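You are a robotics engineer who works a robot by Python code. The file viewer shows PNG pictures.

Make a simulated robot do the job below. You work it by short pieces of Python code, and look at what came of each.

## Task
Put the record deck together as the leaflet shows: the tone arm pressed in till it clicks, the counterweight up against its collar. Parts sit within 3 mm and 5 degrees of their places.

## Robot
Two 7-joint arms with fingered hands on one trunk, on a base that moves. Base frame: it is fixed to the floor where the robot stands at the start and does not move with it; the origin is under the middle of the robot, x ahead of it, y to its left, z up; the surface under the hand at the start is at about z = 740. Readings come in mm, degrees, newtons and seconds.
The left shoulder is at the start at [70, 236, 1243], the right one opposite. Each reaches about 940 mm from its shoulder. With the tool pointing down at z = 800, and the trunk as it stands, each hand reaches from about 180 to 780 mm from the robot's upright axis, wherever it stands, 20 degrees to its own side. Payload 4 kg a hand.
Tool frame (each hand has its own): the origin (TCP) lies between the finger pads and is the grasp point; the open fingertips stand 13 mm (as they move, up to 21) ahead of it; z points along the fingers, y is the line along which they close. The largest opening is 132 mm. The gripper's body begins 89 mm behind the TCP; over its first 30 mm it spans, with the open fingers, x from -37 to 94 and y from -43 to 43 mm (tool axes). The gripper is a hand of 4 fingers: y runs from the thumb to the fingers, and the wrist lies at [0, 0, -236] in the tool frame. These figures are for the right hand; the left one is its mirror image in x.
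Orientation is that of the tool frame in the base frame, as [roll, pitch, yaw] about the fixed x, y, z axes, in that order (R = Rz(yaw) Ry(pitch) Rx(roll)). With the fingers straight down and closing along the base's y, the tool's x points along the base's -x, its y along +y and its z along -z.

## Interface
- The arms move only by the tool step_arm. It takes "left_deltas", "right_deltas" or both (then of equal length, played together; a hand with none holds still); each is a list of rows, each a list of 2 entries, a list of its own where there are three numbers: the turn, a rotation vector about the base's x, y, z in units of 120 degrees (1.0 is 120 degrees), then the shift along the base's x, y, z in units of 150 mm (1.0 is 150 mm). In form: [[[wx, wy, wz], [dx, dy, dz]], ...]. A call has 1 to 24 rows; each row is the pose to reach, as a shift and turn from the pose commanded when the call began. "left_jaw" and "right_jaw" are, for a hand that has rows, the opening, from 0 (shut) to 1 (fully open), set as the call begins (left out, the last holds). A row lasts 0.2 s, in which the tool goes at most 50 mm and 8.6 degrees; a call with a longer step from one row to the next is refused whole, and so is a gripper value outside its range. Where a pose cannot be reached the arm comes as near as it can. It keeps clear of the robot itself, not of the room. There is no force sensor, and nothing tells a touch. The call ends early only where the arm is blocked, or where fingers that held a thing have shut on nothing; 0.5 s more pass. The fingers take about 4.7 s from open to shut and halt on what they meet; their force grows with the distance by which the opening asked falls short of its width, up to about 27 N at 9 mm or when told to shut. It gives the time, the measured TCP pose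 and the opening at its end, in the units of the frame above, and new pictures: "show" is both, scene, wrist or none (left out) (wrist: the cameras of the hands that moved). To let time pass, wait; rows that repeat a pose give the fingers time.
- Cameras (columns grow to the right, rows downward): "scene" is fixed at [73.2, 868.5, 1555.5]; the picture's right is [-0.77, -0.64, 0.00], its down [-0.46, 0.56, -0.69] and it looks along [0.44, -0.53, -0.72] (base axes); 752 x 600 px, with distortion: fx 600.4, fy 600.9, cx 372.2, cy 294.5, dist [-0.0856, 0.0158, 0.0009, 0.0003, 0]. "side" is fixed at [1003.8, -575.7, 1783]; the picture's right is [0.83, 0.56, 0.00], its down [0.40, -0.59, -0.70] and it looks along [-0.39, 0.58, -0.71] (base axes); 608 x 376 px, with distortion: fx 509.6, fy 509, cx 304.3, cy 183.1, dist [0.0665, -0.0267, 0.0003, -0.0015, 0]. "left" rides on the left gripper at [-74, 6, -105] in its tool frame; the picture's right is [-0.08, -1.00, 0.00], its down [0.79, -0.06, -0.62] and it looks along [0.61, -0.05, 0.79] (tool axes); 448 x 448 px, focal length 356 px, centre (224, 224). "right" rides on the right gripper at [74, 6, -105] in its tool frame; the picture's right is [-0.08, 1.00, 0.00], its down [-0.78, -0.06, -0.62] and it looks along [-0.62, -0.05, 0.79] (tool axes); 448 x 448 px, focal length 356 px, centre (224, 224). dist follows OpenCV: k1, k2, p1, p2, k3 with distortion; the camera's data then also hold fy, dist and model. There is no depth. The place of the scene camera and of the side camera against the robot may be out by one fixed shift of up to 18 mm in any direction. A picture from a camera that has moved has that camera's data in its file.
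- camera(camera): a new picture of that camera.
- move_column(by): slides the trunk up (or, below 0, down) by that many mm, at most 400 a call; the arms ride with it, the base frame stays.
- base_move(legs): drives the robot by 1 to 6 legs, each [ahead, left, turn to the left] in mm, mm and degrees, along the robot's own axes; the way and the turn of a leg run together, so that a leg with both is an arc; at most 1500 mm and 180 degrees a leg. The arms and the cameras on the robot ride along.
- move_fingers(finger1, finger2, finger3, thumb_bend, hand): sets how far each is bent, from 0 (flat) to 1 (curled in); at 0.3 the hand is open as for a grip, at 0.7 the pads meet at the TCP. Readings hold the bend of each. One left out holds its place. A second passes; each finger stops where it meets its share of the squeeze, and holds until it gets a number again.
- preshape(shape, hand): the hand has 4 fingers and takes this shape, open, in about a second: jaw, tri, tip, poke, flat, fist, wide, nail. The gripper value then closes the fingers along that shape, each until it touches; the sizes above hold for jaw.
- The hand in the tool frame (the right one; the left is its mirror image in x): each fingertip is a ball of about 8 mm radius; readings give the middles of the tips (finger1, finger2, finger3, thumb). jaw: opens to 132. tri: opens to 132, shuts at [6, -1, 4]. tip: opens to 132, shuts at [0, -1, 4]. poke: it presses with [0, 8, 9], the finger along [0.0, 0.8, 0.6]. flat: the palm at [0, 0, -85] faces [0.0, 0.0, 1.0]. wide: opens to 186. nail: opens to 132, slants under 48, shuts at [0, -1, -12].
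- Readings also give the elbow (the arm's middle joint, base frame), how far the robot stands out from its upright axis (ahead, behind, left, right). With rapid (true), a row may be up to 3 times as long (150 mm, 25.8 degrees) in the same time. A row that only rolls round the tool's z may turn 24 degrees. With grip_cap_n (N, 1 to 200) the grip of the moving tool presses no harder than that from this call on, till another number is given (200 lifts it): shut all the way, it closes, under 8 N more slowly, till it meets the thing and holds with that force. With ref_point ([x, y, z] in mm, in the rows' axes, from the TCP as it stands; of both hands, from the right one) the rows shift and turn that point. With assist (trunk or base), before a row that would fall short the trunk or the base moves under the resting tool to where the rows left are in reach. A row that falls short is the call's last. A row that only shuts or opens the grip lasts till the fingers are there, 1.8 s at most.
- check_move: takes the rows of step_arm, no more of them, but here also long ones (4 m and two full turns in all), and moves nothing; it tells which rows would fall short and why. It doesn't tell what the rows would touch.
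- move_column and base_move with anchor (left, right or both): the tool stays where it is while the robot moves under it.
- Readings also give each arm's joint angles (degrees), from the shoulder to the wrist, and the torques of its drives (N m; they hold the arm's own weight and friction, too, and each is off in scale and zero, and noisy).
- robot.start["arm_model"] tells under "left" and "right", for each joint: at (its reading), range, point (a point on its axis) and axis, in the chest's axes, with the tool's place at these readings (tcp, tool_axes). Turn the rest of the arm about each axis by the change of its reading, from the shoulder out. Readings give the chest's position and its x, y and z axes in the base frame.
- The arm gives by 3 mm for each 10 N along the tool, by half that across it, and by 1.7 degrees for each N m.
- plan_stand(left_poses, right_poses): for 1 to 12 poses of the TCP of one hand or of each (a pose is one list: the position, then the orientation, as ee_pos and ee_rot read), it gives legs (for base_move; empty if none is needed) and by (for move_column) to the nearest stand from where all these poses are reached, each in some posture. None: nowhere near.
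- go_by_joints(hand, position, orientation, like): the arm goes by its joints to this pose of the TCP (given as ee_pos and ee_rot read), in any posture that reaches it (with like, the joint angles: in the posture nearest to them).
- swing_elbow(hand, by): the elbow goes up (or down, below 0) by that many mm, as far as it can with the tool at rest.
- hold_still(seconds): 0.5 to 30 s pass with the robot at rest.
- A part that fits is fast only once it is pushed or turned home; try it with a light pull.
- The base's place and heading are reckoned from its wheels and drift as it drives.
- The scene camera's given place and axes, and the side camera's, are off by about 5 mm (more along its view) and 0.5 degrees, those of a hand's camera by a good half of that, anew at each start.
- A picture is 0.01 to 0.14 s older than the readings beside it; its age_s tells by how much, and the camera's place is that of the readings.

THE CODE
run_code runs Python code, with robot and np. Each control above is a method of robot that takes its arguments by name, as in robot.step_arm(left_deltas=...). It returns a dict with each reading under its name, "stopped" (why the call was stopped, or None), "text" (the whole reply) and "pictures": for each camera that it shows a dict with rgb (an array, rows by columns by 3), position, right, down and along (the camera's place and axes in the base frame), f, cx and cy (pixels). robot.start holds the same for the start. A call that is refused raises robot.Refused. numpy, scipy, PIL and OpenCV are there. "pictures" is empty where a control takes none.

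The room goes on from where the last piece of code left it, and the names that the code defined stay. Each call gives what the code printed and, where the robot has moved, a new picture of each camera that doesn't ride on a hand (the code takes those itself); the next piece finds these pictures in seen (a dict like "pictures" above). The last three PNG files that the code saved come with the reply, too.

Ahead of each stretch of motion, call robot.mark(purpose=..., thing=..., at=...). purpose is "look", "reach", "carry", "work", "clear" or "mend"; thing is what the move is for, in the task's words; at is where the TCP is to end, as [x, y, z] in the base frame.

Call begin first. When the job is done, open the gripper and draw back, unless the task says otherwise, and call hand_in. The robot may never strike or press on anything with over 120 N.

Request:
begin()

```text
The code runs in /workdir/runs/start0.
clock: 0.0
left_ee_pos: [456.1, 433.7, 1015.4]
left_ee_rot: [-179.9, -0.1, -179.9]
left_grip_width: 131.7
left_shape: jaw
left_bend: [0.3, 0.3, 0.3, 0.3]
left_fingertips: [[-22.7, 73.5, 5.3], [0.2, 74.0, 4.7], [22.7, 74.3, 5.1], [0.4, -76.1, 3.4]]
left_joint angles: [-23.6, 129.2, 11.6, 112.3, -59.7, 26.1, -138.1]
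left_joint torques: [11.7, 10.48, 6.57, -3.62, 0.09, -0.06, -0.06]
left_elbow: [186.8, 501.5, 1435.4]
right_ee_pos: [520.0, -35.6, 1010.4]
right_ee_rot: [-179.9, 0.0, 180.0]
right_grip_width: 131.9
right_shape: jaw
right_bend: [0.3, 0.3, 0.3, 0.3]
right_fingertips: [[23.0, 73.7, 4.7], [-0.6, 74.1, 5.0], [-22.9, 74.2, 4.1], [0.4, -75.0, 4.7]]
right_joint angles: [116.5, 13.3, -111.6, 96.2, -72.2, 23.8, 81.7]
right_joint torques: [15.94, 0.73, 9.52, -3.2, 0.39, 0.06, 0.09]
right_elbow: [385.8, -289.5, 1387.3]
trunk travel left (down, up): [-723.0, 217.0]
robot x, y, heading: [-2.8, -1.0, 0.0]
stands out: [566.0, 288.0, 586.0, 355.0]
chest position: [4.3, 1.2, 1242.7]
chest axes: [[1.0, 0.0, -0.0034], [0.0, 1.0, -0.0014], [0.0034, 0.0014, 1.0]]
at 0 s; pictures: scene, side
```

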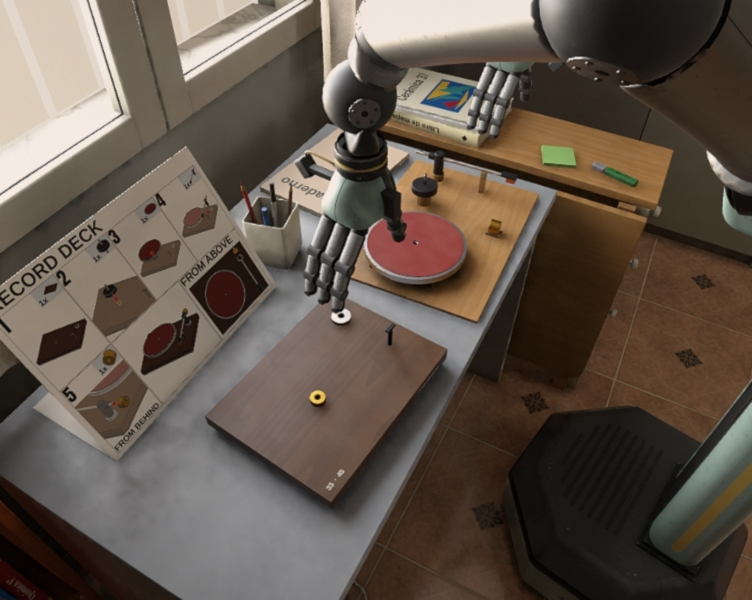

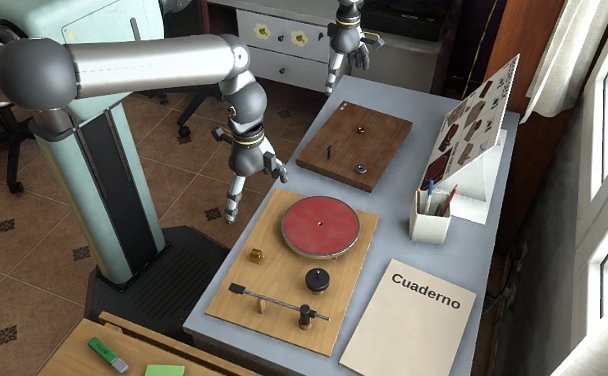

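```python
from PIL import Image
import cv2
print(robot.start.keys())
print(robot.start['pictures'].keys())
P={}
for c in ['scene','side','left','right']:
    r=robot.camera(camera=c)
    P[c]=r['pictures'][c]
    print(c,{k:(v if k!='rgb' else v.shape) for k,v in P[c].items()})
def crop(p,x0,y0,x1,y1,s,name):
    im=Image.fromarray(p['rgb'] if isinstance(p,dict) else p).crop((x0,y0,x1,y1)).resize((int((x1-x0)*s),int((y1-y0)*s)),Image.LANCZOS); im.save(name)
crop(P['scene'],0,130,290,470,4,'leaf.png')
crop(P['left'],0,0,448,448,2,'l.png')
crop(P['right'],0,0,448,448,2,'r.png')
print(robot.start['arm_model'])
```

```text
dict_keys(['stopped', 'text', 'clock', 'left_ee_pos', 'left_ee_rot', 'left_grip_width', 'left_shape', 'left_bend', 'left_fingertips', 'left_joint angles', 'left_joint torques', 'left_elbow', 'right_ee_pos', 'right_ee_rot', 'right_grip_width', 'right_shape', 'right_bend', 'right_fingertips', 'right_joint angles', 'right_joint torques', 'right_elbow', 'trunk travel left (down, up)', 'robot x, y, heading', 'stands out', 'chest position', 'chest axes', 'pictures', 'arm_model'])
dict_keys(['scene', 'right', 'left', 'side'])
scene {'position': array([  73.2,  868.5, 1555.5]), 'right': array([-0.7723, -0.6353,  0.    ]), 'down': array([-0.4604,  0.5597, -0.689 ]), 'along': array([ 0.4378, -0.5321, -0.7247]), 'f': 600.4, 'cx': 372.2, 'cy': 294.5, 'fy': 600.9, 'dist': array([-0.0856,  0.0158,  0.0009,  0.0003,  0.    ]), 'model': 'radial', 'age_s': 0.106, 'rgb': (600, 752, 3)}
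side {'position': array([1003.8, -575.7, 1783. ]), 'right': array([0.8288, 0.5596, 0.    ]), 'down': array([ 0.3986, -0.5903, -0.7019]), 'along': array([-0.3928,  0.5817, -0.7122]), 'f': 509.6, 'cx': 304.3, 'cy': 183.1, 'fy': 509.0, 'dist': array([ 0.0665, -0.0267,  0.0003, -0.0015,  0.    ]), 'model': 'radial', 'age_s': 0.124, 'rgb': (376, 608, 3)}
left {'position': array([ 529.5,  440.4, 1120. ]), 'right': array([ 0.0768, -0.997 ,  0.0018]), 'down': array([-0.7838, -0.0592,  0.6181]), 'along': array([-0.6162, -0.0489, -0.7861]), 'f': 356.5, 'cx': 224.0, 'cy': 224.0, 'age_s': 0.125, 'rgb': (448, 448, 3)}
right {'position': array([ 446.4,  -29.5, 1117.3]), 'right': array([ 0.0765,  0.9971, -0.003 ]), 'down': array([ 0.7861, -0.0585,  0.6153]), 'along': array([ 0.6133, -0.0494, -0.7883]), 'f': 356.5, 'cx': 224.0, 'cy': 224.0, 'age_s': 0.122, 'rgb': (448, 448, 3)}
{'left': {'at': [-23.61, 129.22, 11.57, 112.32, -59.71, 26.06, -138.1], 'range': [[-66.0, 170.0], [-23.0, 147.0], [-147.0, 147.0], [2.0, 144.0], [-84.0, 84.0], [-115.0, 115.0], [-172.0, 172.0]], 'point': [[65.8, 160.5, 0.7], [65.8, 233.7, 0.8], [91.9, 314.4, 61.4], [183.2, 498.6, 195.0], [424.2, 404.4, 83.1], [447.6, 430.2, 12.8], [448.0, 430.3, -42.2]], 'axis': [[0.0, -1.0, -0.0014], [0.9177, 0.0006, -0.3973], [-0.2512, -0.7739, -0.5814], [-0.1175, 0.6206, -0.7753], [-0.5973, -0.6679, -0.444], [-0.7443, 0.6678, -0.0032], [-0.0059, -0.0018, 1.0]], 'slides': [False, False, False, False, False, False, False], 'tcp': [449.0, 430.6, -223.5], 'tool_axes': [[-1.0, 0.0, -0.0059], [0.0, 1.0, 0.0018], [0.0059, 0.0018, -1.0]]}, 'right': {'at': [116.47, 13.33, -111.63, 96.15, -72.19, 23.84, 81.69], 'range': [[-66.0, 170.0], [-23.0, 147.0], [-147.0, 147.0], [2.0, 144.0], [-84.0, 84.0], [-115.0, 115.0], [-172.0, 172.0]], 'point':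 [[65.8, -164.1, 0.3], [65.8, -237.3, 0.2], [156.4, -261.4, 45.6], [379.0, -289.2, 144.5], [480.7, -34.4, 79.6], [512.5, -38.9, 8.0], [512.8, -38.8, -47.0]], 'axis': [[0.0, -1.0, -0.0014], [0.4488, 0.0013, -0.8936], [0.8696, -0.2312, 0.4364], [-0.3412, 0.3575, 0.8694], [0.9028, -0.1329, 0.409], [0.1448, 0.9895, 0.0018], [0.0055, 0.001, -1.0]], 'slides': [False, False, False, False, False, False, False], 'tcp': [513.7, -38.7, -228.4], 'tool_axes': [[-1.0, 0.0003, -0.0055], [0.0003, 1.0, 0.001], [0.0055, 0.001, -1.0]]}}
at 0 s; pictures: leaf.png, l.png, r.png
```

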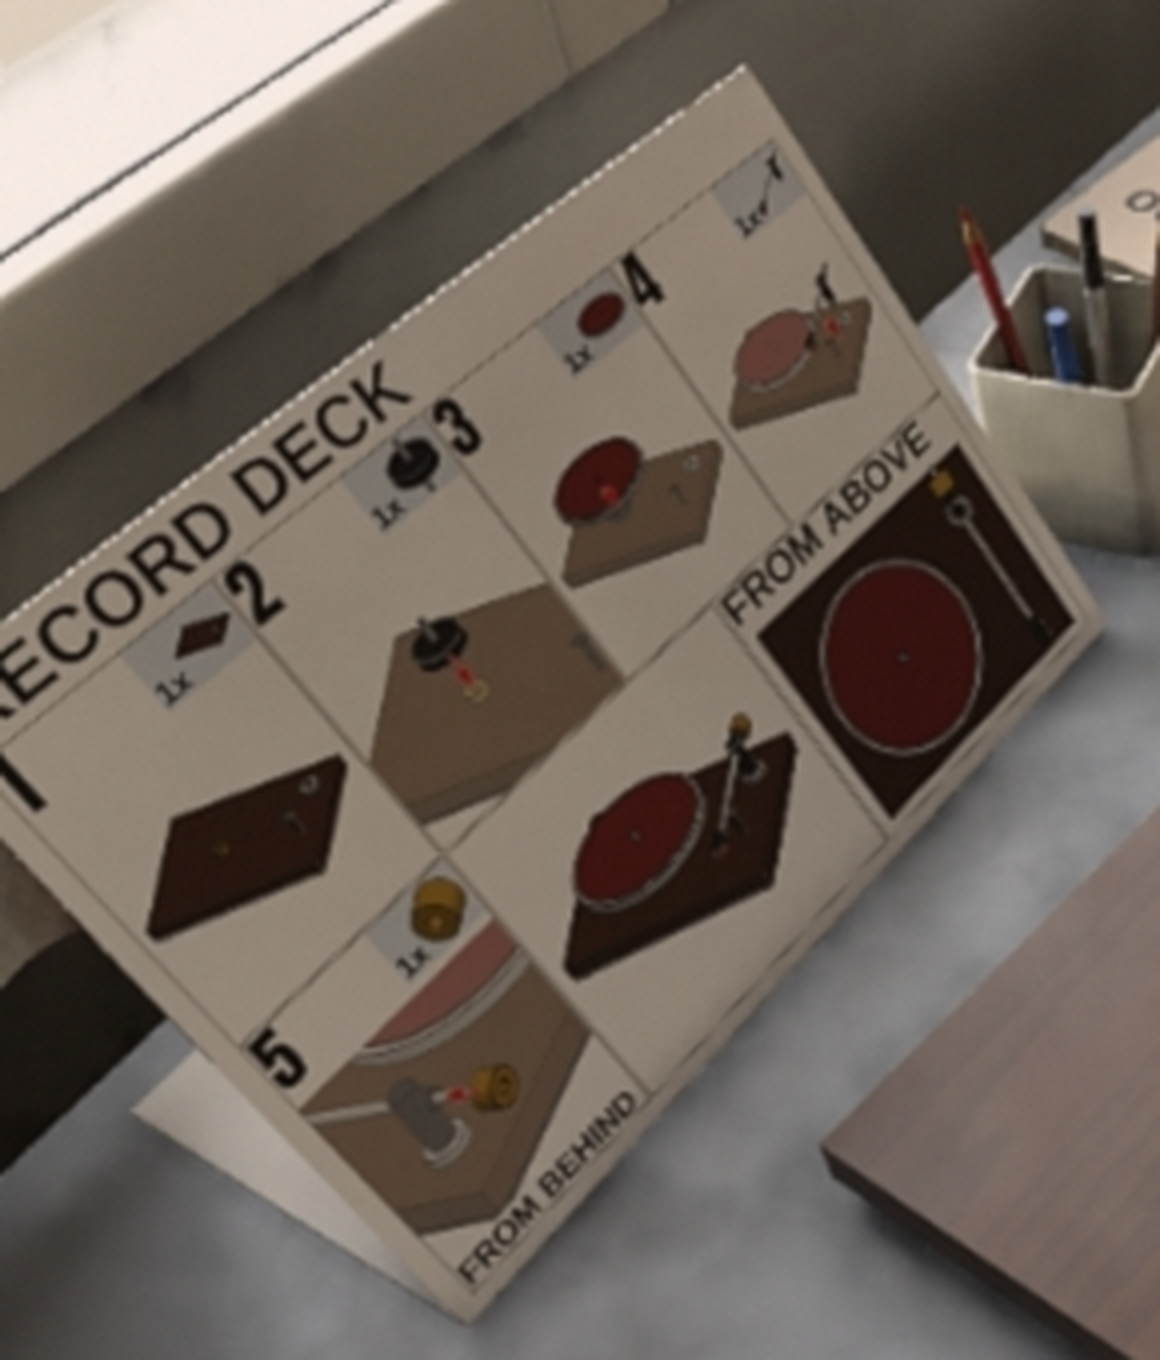

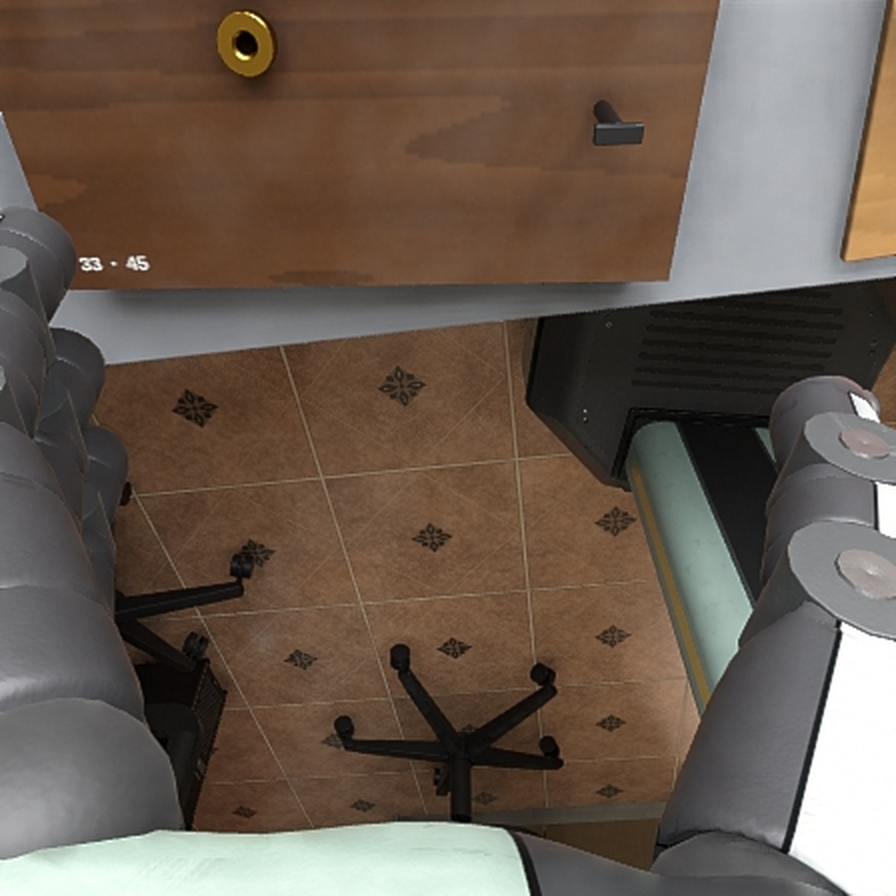

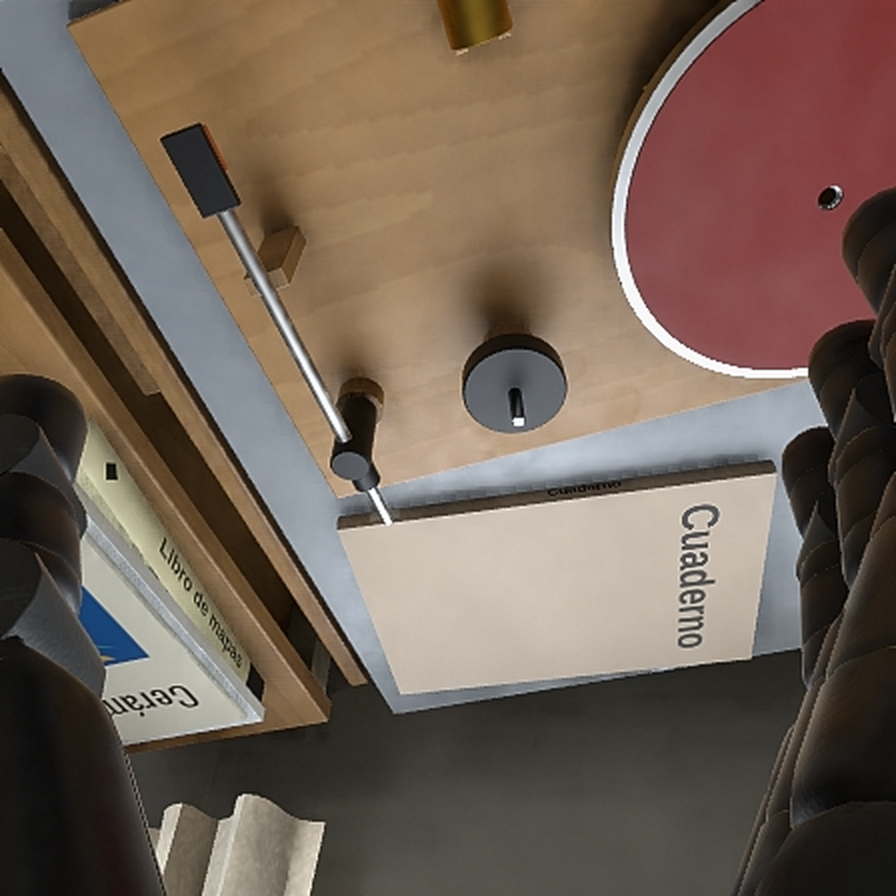

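```python
def avg(c,n=6):
    ims=[];p=None
    for i in range(n):
        p=robot.camera(camera=c)['pictures'][c]; ims.append(p['rgb'].astype(float))
    p=dict(p); p['rgb']=np.clip(np.mean(ims,0),0,255).astype(np.uint8); return p
for c in P: P[c]=avg(c)
src=np.float32([[-30,278],[186,146],[276,287],[117,460]])
H=cv2.getPerspectiveTransform(src,np.float32([[0,0],[1400,0],[1400,900],[0,900]]))
w=cv2.warpPerspective(P['scene']['rgb'],H,(1400,900),flags=cv2.INTER_CUBIC)
w=np.clip((w/255.)**0.7*300,0,255).astype(np.uint8)
Image.fromarray(w).save('leaf.png')
crop(P['scene'],350,130,560,330,5,'a.png')
crop(P['side'],190,170,400,370,5,'b.png')
print(robot.camera(camera='side')['text'])
```

```text
taken
at 0 s; pictures: leaf.png, a.png, b.png
```

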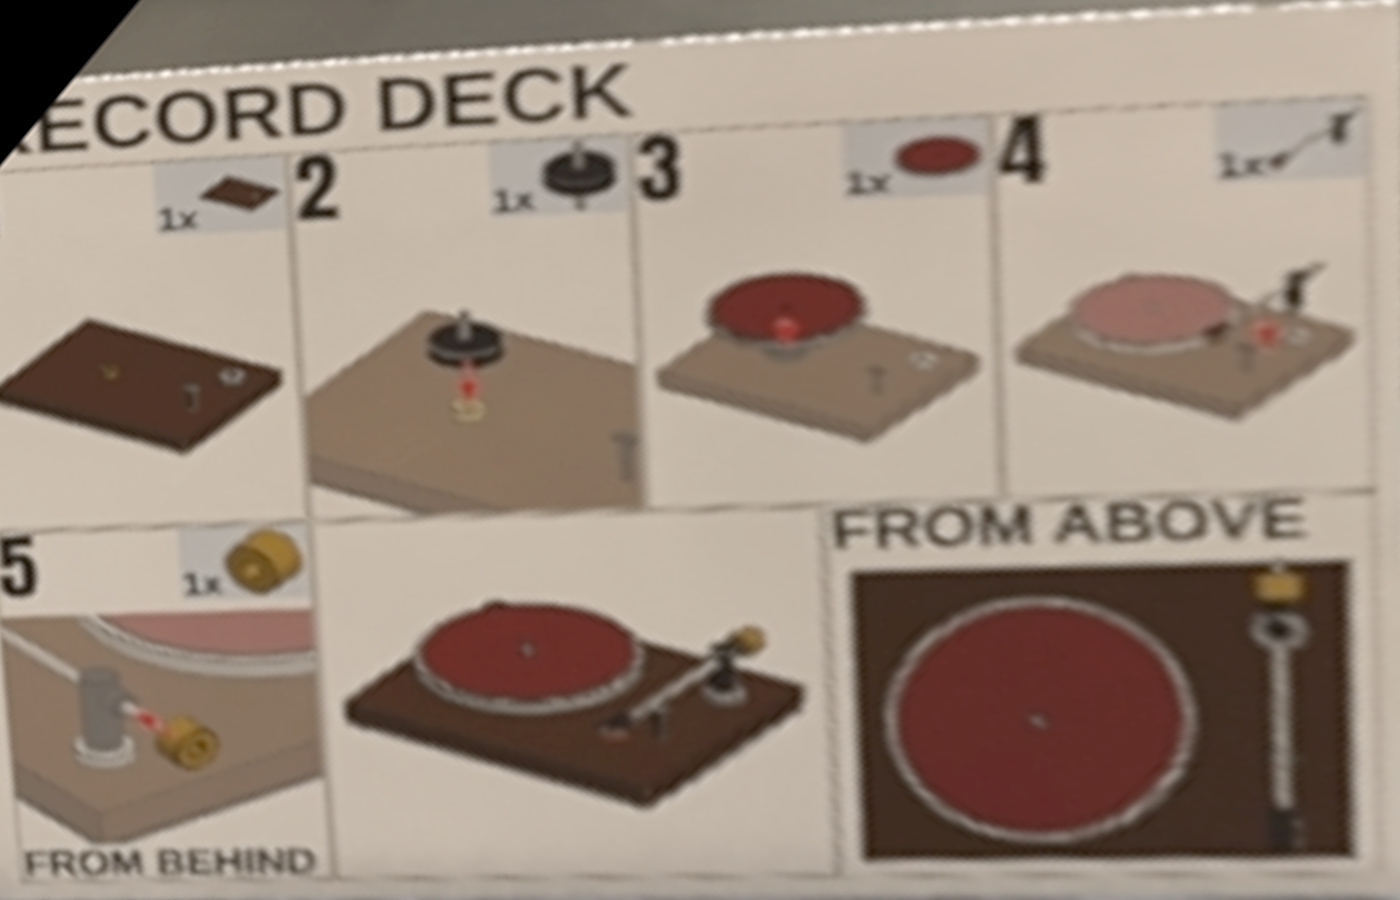

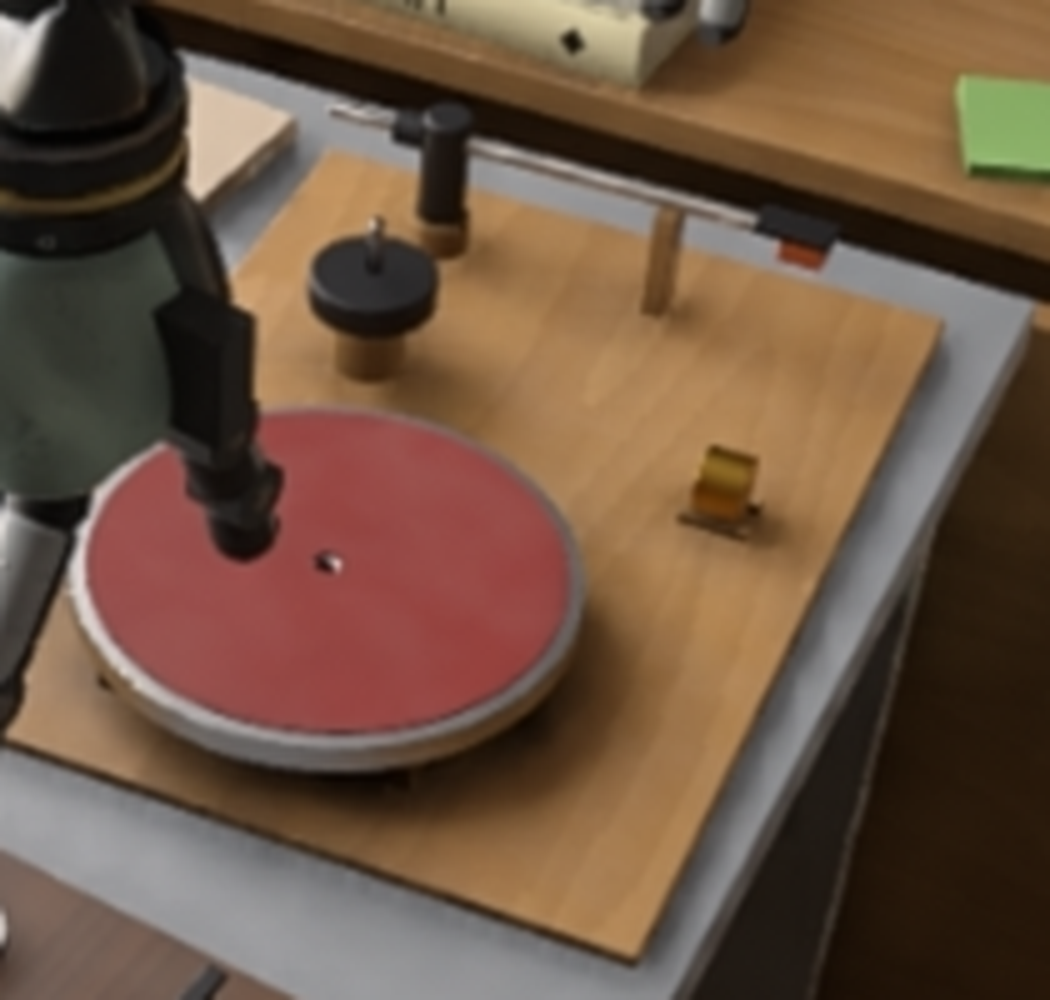

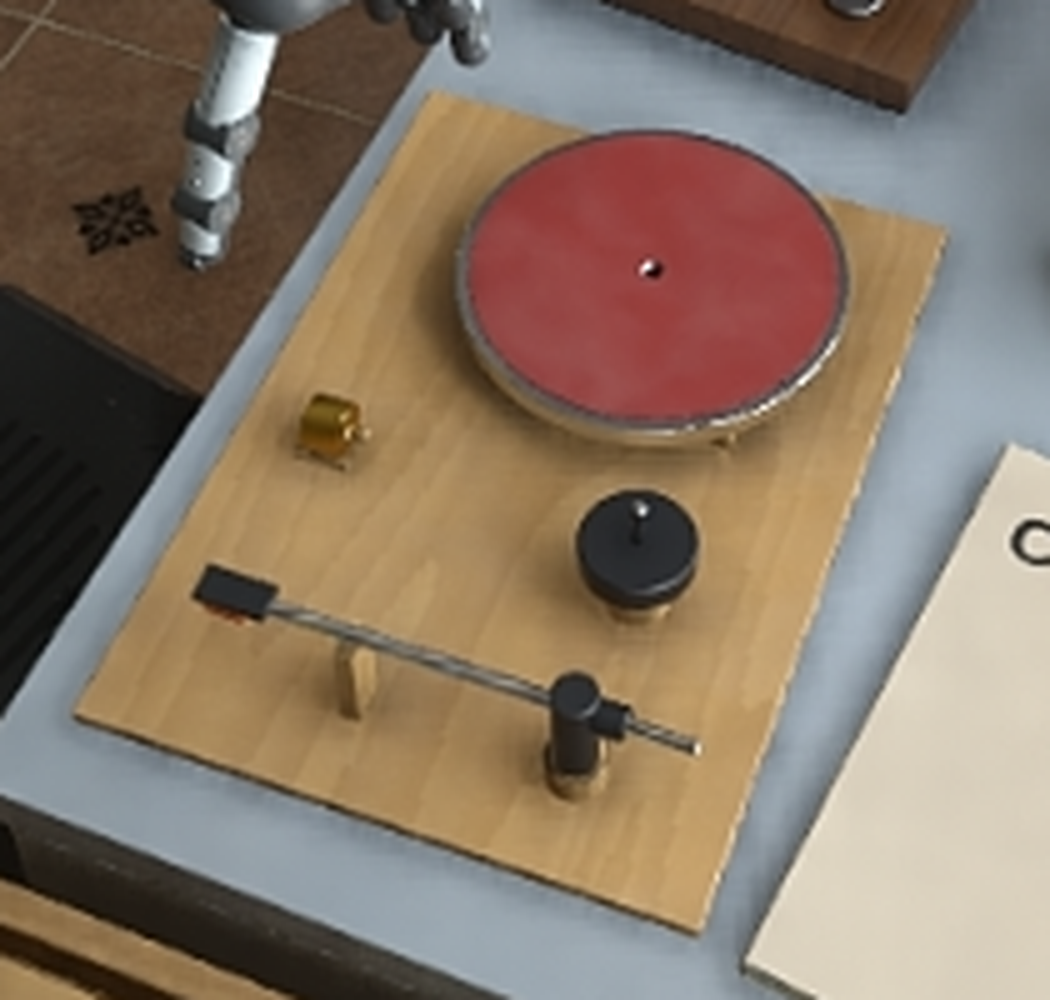

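```python
from PIL import ImageDraw
def zoom(p,x0,y0,x1,y1,s,name=None,pts=None,gamma=1.0,step=10,lines=None):
    a=p['rgb'] if isinstance(p,dict) else p
    M=np.float32([[s,0,-x0*s],[0,s,-y0*s]])  # pixel centre (u,v)-> s*(u-x0)
    w=cv2.warpAffine(a,M,(int((x1-x0)*s),int((y1-y0)*s)),flags=cv2.INTER_CUBIC)
    if gamma!=1: w=(255*(w/255.)**gamma).astype(np.uint8)
    im=Image.fromarray(w); d=ImageDraw.Draw(im)
    for u in range(int(np.ceil(x0/step))*step,int(x1),step):
        d.line([((u-x0)*s,0),((u-x0)*s,8)],fill=(0,255,255)); d.text(((u-x0)*s+2,8),str(u),fill=(0,255,255))
    for v in range(int(np.ceil(y0/step))*step,int(y1),step):
        d.line([(0,(v-y0)*s),(8,(v-y0)*s)],fill=(0,255,255)); d.text((10,(v-y0)*s-4),str(v),fill=(0,255,255))
    if pts is not None:
        for u,v in pts:
            X,Y=(u-x0)*s,(v-y0)*s; d.ellipse([X-1.2,Y-1.2,X+1.2,Y+1.2],fill=(0,255,0))
    if name: im.save(name)
    return im
zoom(P['scene'],195,280,455,510,5,'a.png')
zoom(P['side'],285,90,425,200,8,'b.png')
zoom(P['right'],60,40,310,280,5,'c.png',gamma=0.8)
```

```text
at 0 s; pictures: a.png, b.png, c.png
```

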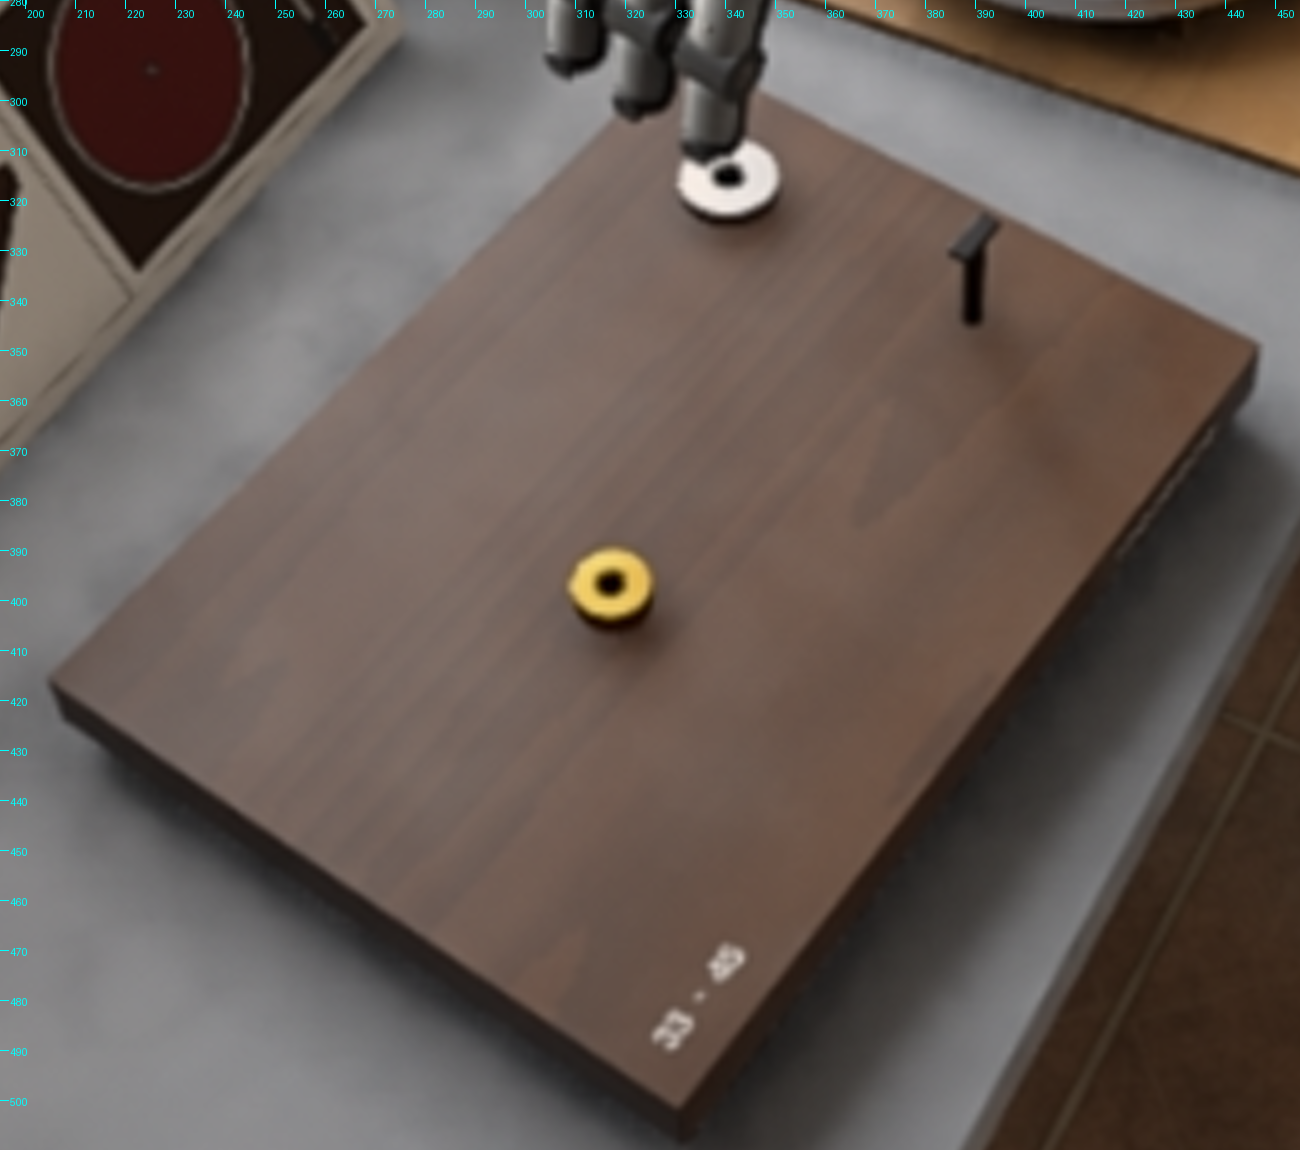

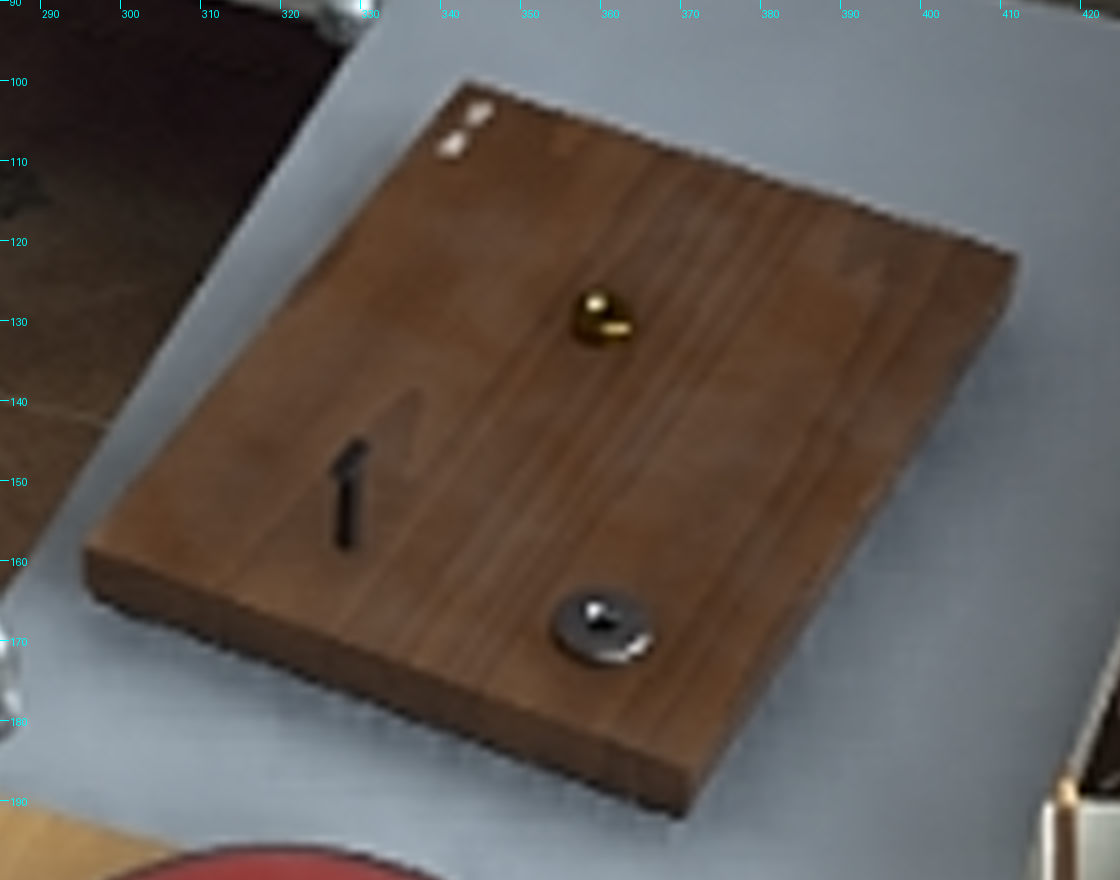

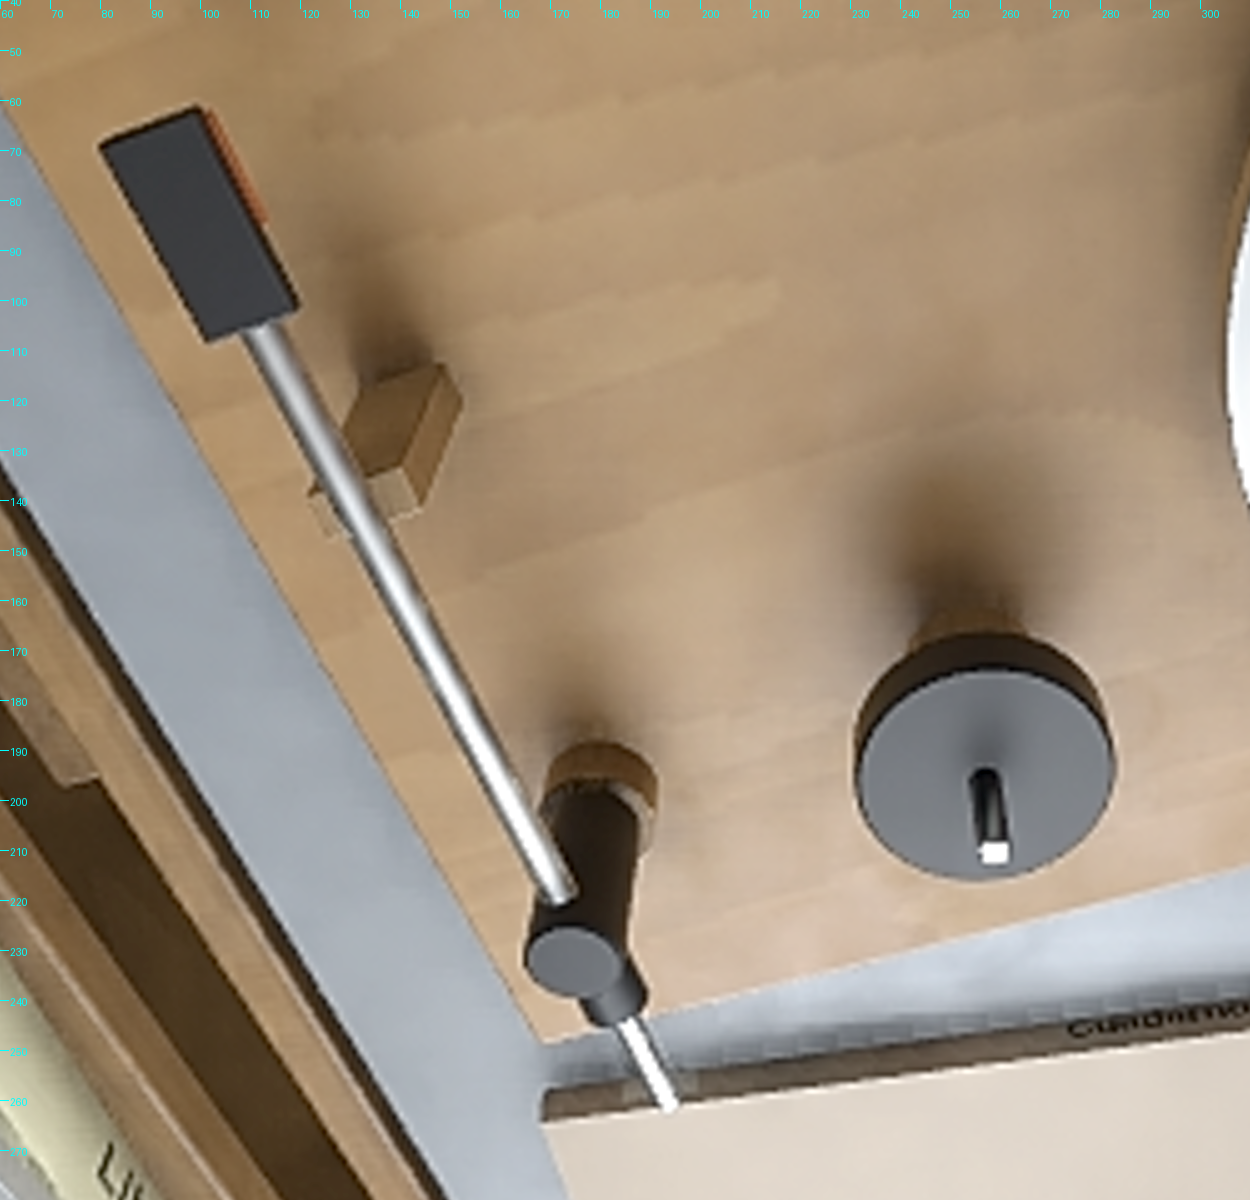

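```python
zoom(P['scene'],345,135,565,330,6,'a.png',gamma=0.8)
zoom(P['side'],195,175,395,365,6,'b.png',gamma=0.8)
zoom(P['left'],0,0,448,200,3,'c.png',gamma=0.8,step=20)
```

```text
at 0 s; pictures: a.png, b.png, c.png
```

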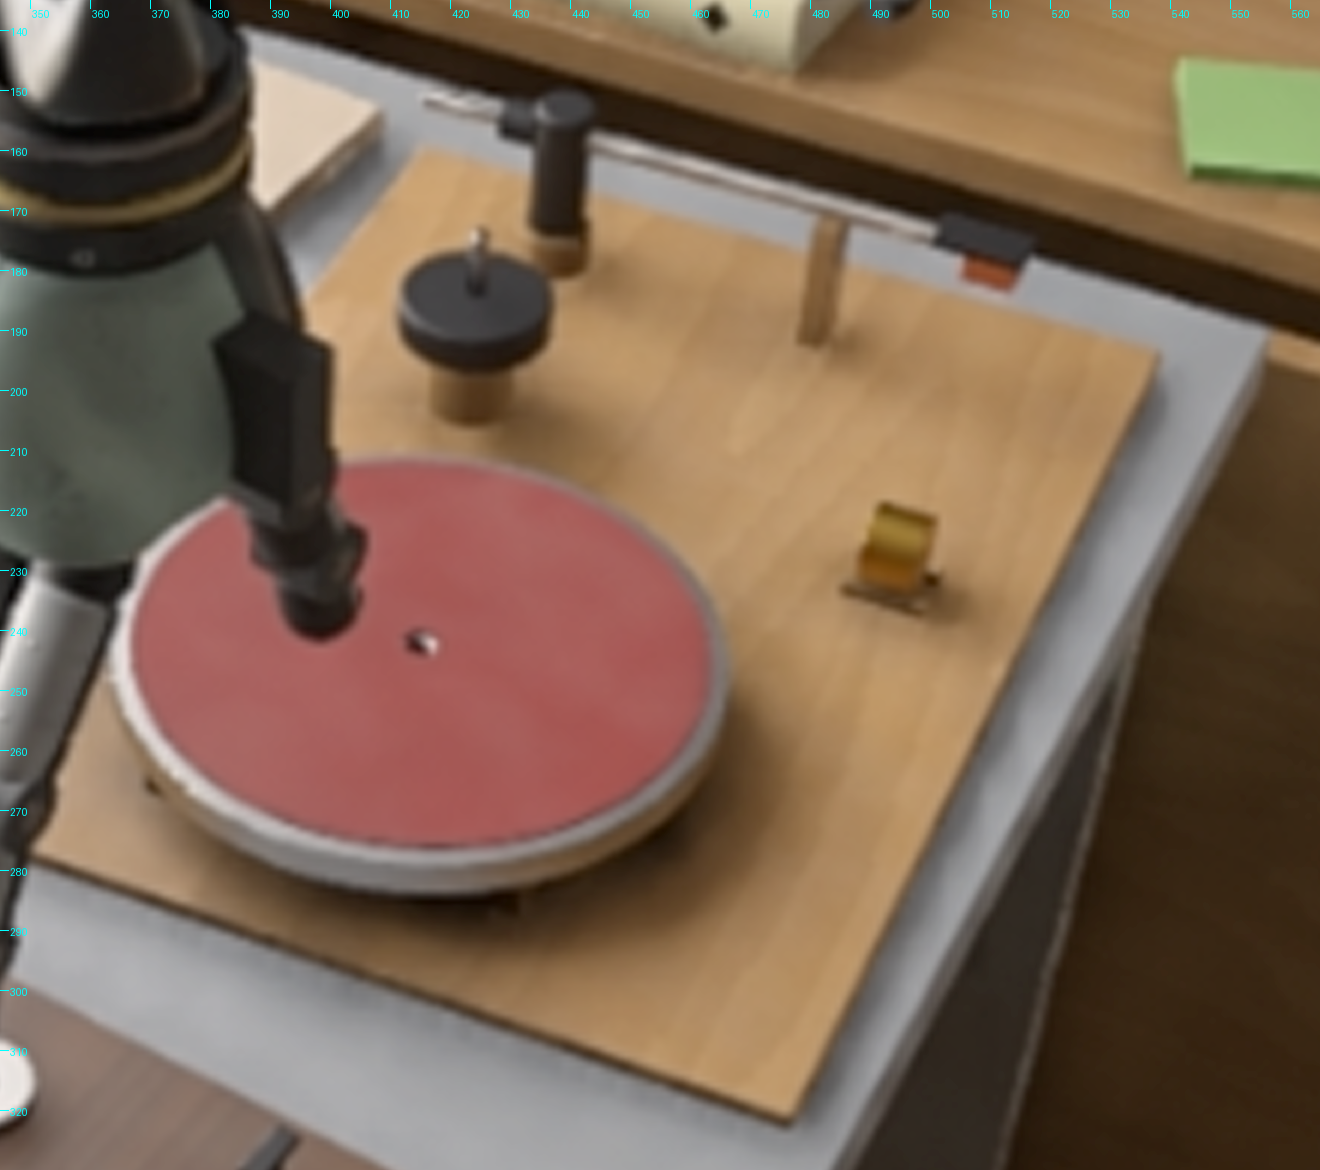

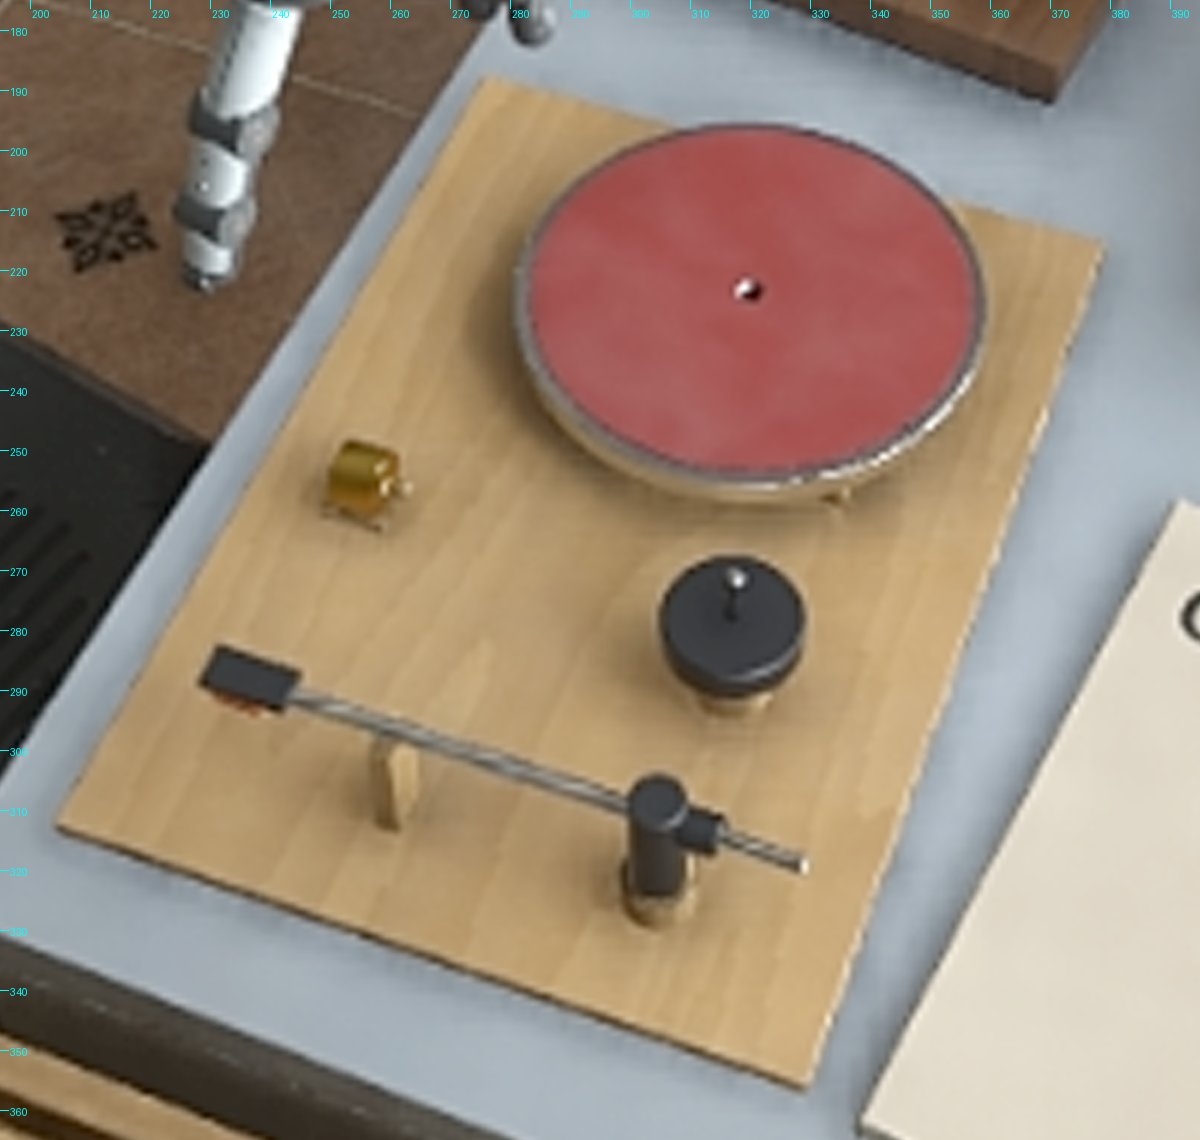

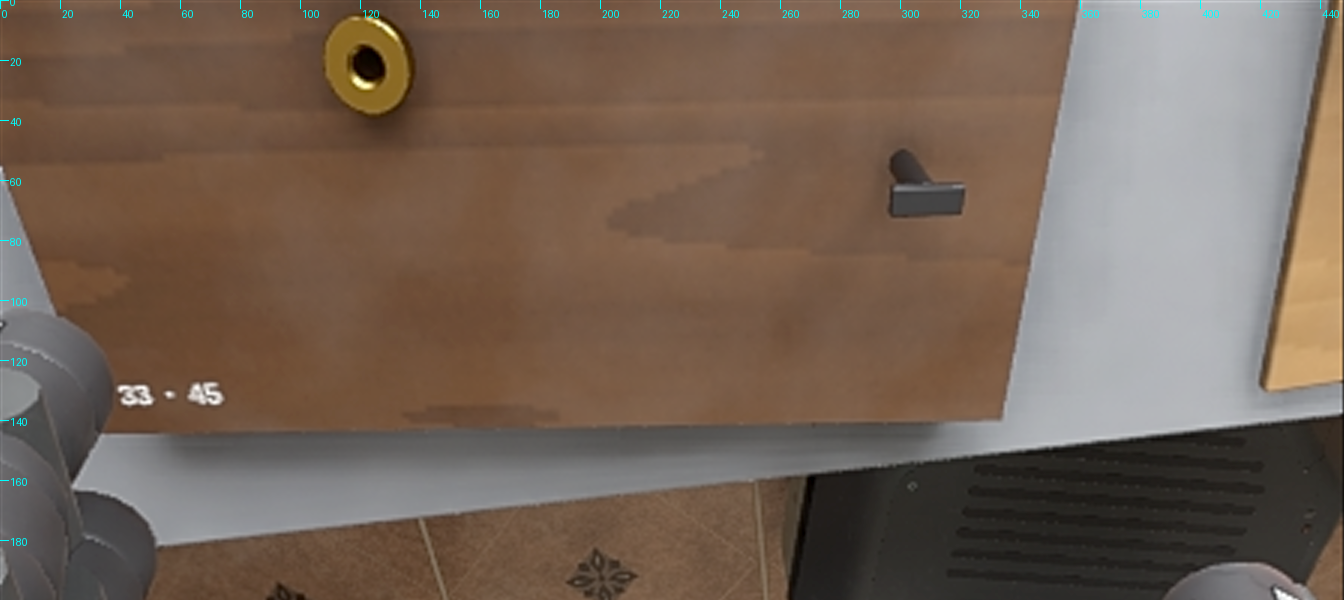

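```python
from scipy.spatial.transform import Rotation as Rot
from scipy.optimize import least_squares
np.set_printoptions(precision=2,suppress=True,linewidth=160)
CORR={c:np.zeros(6) for c in ['scene','side','left','right']}
for c in P: P[c]['cam']=c
def campose(p,corr=None):
    if corr is None: corr=CORR[p['cam']]
    R=np.array([p['right'],p['down'],p['along']]).T
    U,S,Vt=np.linalg.svd(R); R=U@Vt
    return R@Rot.from_rotvec(np.radians(corr[3:])).as_matrix(), np.array(p['position'])+R@corr[:3]
def proj(p,X,corr=None):
    R,t=campose(p,corr); X=np.atleast_2d(X); Y=(X-t)@R
    x=Y[:,0]/Y[:,2]; y=Y[:,1]/Y[:,2]
    if 'dist' in p:
        k1,k2,p1,p2,k3=p['dist']; r2=x*x+y*y; d=1+k1*r2+k2*r2*r2
        x,y=x*d+2*p1*x*y+p2*(r2+2*x*x), y*d+p1*(r2+2*y*y)+2*p2*x*y
    return np.c_[p['f']*x+p['cx']-0.5,p.get('fy',p['f'])*y+p['cy']-0.5]
def ray(p,uv):
    R,t=campose(p)
    K=np.array([[p['f'],0,p['cx']-.5],[0,p.get('fy',p['f']),p['cy']-.5],[0,0,1]])
    n=cv2.undistortPoints(np.array([[uv]],float),K,np.array(p.get('dist',np.zeros(5))))[0,0]
    d=R@np.array([n[0],n[1],1]); return t,d/np.linalg.norm(d)
def onz(p,uv,z):
    t,d=ray(p,uv); return t+d*(z-t[2])/d[2]
V={'sc0':P['scene'],'si0':P['side'],'l0':P['left'],'r0':P['right']}
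def Z(x0,y0,s): return lambda x,y:(x0+x/s,y0+y/s)
a1=Z(195,280,5); b1=Z(285,90,8); c1=Z(60,40,5); a2=Z(345,135,6); b2=Z(195,175,6); l1=Z(0,0,3); r2=lambda x,y:(x/2-.25,y/2-.25)
OBS={
'bear':{'sc0':a1(611,583),'si0':b1(603,313),'l0':l1(368,66)},
'sock':{'sc0':a1(729,178),'si0':b1(603,621)},
'rest':{'sc0':a1(974,236),'si0':b1(349,455),'l0':l1(927,201)},
'pl_nr':{'sc0':a1(1259,346),'si0':b1(85,548),'l0':l1(1003,419)},
'pl_nl':{'sc0':a1(680,1106),'si0':b1(466,80)},
'pl_fl':{'sc0':a1(49,680),'si0':b1(1019,257)},
'dot':{'sc0':a1(700,996),'si0':b1(466,128),'l0':l1(169,394)},
'bd_nl':{'sc0':a2(791,1117),'si0':b2(484,76),'l0':l1(1266,390)},
'bd_nr':{'sc0':a2(1160,352),'si0':b2(56,824),'r0':r2(68,20)},
'bd_fr':{'sc0':a2(422,149),'si0':b2(806,1084),'r0':c1(546,1043)},
'plat':{'sc0':a2(421,642),'si0':b2(748,290),'r0':r2(830,197)},
'hubtop':{'sc0':a2(476,291),'si0':b2(732,615),'r0':c1(986,778)},
'hubtip':{'sc0':a2(479,234),'si0':b2(737,578),'r0':c1(994,852)},
'posttop':{'sc0':a2(564,105),'si0':b2(658,798),'r0':c1(573,961)},
'stub':{'sc0':a2(424,98),'si0':b2(804,865),'r0':c1(671,1107)},
'head':{'sc0':a2(989,233),'si0':b2(250,675),'r0':c1(202,228)},
'head2':{'sc0':a2(1036,236),'si0':b2(199,681),'r0':c1(100,149)},
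'nb':{'sc0':a2(382,109),'si0':b2(860,1122),'r0':c1(542,1122)},
}
def tri(obs):
    A=np.zeros((3,3));b=np.zeros(3)
    for v,uv in obs.items():
        t,d=ray(V[v],uv); M=np.eye(3)-np.outer(d,d); A+=M;b+=M@t
    return np.linalg.solve(A,b)
def BA(verbose=True,extra=None):
    global PT
    names=list(OBS); cams=list(CORR)
    x0=np.r_[np.concatenate([CORR[c] for c in cams]),np.concatenate([tri(OBS[n]) for n in names])]
    def f(x,rep=False):
        C={c:x[6*i:6*i+6] for i,c in enumerate(cams)}; X=x[24:].reshape(-1,3); r=[]
        for n,p in zip(names,X):
            e={v:(proj(V[v],p,C[V[v]['cam']])[0]-uv) for v,uv in OBS[n].items()}
            for v in e: r+=list(e[v]/(0.4 if V[v]['cam'] in('scene','side') else 0.8))
            if rep: print(n,p,{v:tuple(np.round(e[v],1).tolist()) for v in e})
        for c in cams:
            s=(11,0.5) if c in('scene','side') else (2,0.3)
            r+=list(C[c][:3]/s[0])+list(C[c][3:]/s[1])
        D=dict(zip(names,X))
        r+=[(D['bd_nl'][2]-D['bd_nr'][2])/.5,(D['bd_fr'][2]-D['bd_nr'][2])/.5,(D['pl_nl'][2]-D['pl_nr'][2])/.5,(D['pl_fl'][2]-D['pl_nr'][2])/.5,(D['dot'][2]-D['pl_nr'][2])/.5]
        if extra: r+=extra(D,C)
        return np.array(r)
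    s=least_squares(f,x0,loss='soft_l1',f_scale=2)
    for i,c in enumerate(cams): CORR[c]=s.x[6*i:6*i+6]
    PT=dict(zip(names,s.x[24:].reshape(-1,3)))
    if verbose: f(s.x,True); print(CORR)
BA()
```

```text
bear [471.29 520.21 782.75] {'sc0': (0.3, -0.0), 'si0': (-0.1, -0.0), 'l0': (-0.4, -0.4)}
sock [554.8  373.27 781.8 ] {'sc0': (-0.1, -0.0), 'si0': (-0.2, 0.0)}
rest [455.22 364.03 817.26] {'sc0': (-0.1, 0.1), 'si0': (0.4, 0.1), 'l0': (0.3, 0.5)}
pl_nr [375.51 310.6  772.75] {'sc0': (0.1, -0.0), 'si0': (-0.1, -0.1), 'l0': (-0.1, -0.4)}
pl_nl [345.54 628.64 772.79] {'sc0': (-0.1, 0.0), 'si0': (-0.1, 0.1)}
pl_fl [583.96 651.9  772.65] {'sc0': (0.0, -0.0), 'si0': (0.1, -0.2)}
dot [363.04 600.92 772.79] {'sc0': (-0.0, 0.0), 'si0': (0.1, 0.2), 'l0': (-0.0, 0.2)}
bd_nl [381.1  204.5  745.14] {'sc0': (-0.0, 0.0), 'si0': (0.2, -0.1), 'l0': (0.3, 0.4)}
bd_nr [ 478.52 -202.82  745.27] {'sc0': (0.4, 0.2), 'si0': (-0.3, -0.1), 'r0': (0.4, 0.9)}
bd_fr [ 769.84 -131.16  745.35] {'sc0': (-0.0, 0.1), 'si0': (0.1, -0.0), 'r0': (-0.4, -0.2)}
plat [570.71 138.3  781.18] {'sc0': (0.1, -0.0), 'si0': (0.2, 0.0), 'r0': (-0.0, -0.1)}
hubtop [658.62 -10.45 795.56] {'sc0': (0.1, 0.1), 'si0': (-0.0, -0.0), 'r0': (-0.1, 0.3)}
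hubtip [659.7  -10.29 820.23] {'sc0': (-0.2, -0.1), 'si0': (-0.2, 0.1), 'r0': (0.3, -0.2)}
posttop [ 685.91 -101.24  815.94] {'sc0': (0.2, 0.1), 'si0': (0.0, 0.1), 'r0': (0.3, 0.5)}
stub [740.04 -88.01 803.97] {'sc0': (0.1, -0.3), 'si0': (0.3, -0.0), 'r0': (-0.1, -0.9)}
head [ 529.38 -139.68  809.7 ] {'sc0': (-0.5, 0.1), 'si0': (-0.1, -0.2), 'r0': (-0.6, -0.2)}
head2 [ 515.9  -152.18  808.9 ] {'sc0': (-0.0, -0.3), 'si0': (0.1, 0.2), 'r0': (0.2, -0.5)}
nb [ 793.84 -135.37  752.03] {'sc0': (-0.2, 0.0), 'si0': (-0.1, -0.0), 'r0': (-0.3, -0.1)}
{'scene': array([ 0.21, -3.09,  2.83, -0.  , -0.23, -0.18]), 'side': array([ 3.15, -2.93, -1.73, -0.35, -0.15,  0.06]), 'left': array([-0.07,  1.75, -2.44, -0.09, -0.02,  0.17]), 'right': array([-0.05, -2.04,  2.39,  0.12,  0.05,  0.04])}
at 0 s; pictures: none, as the robot has not moved
```

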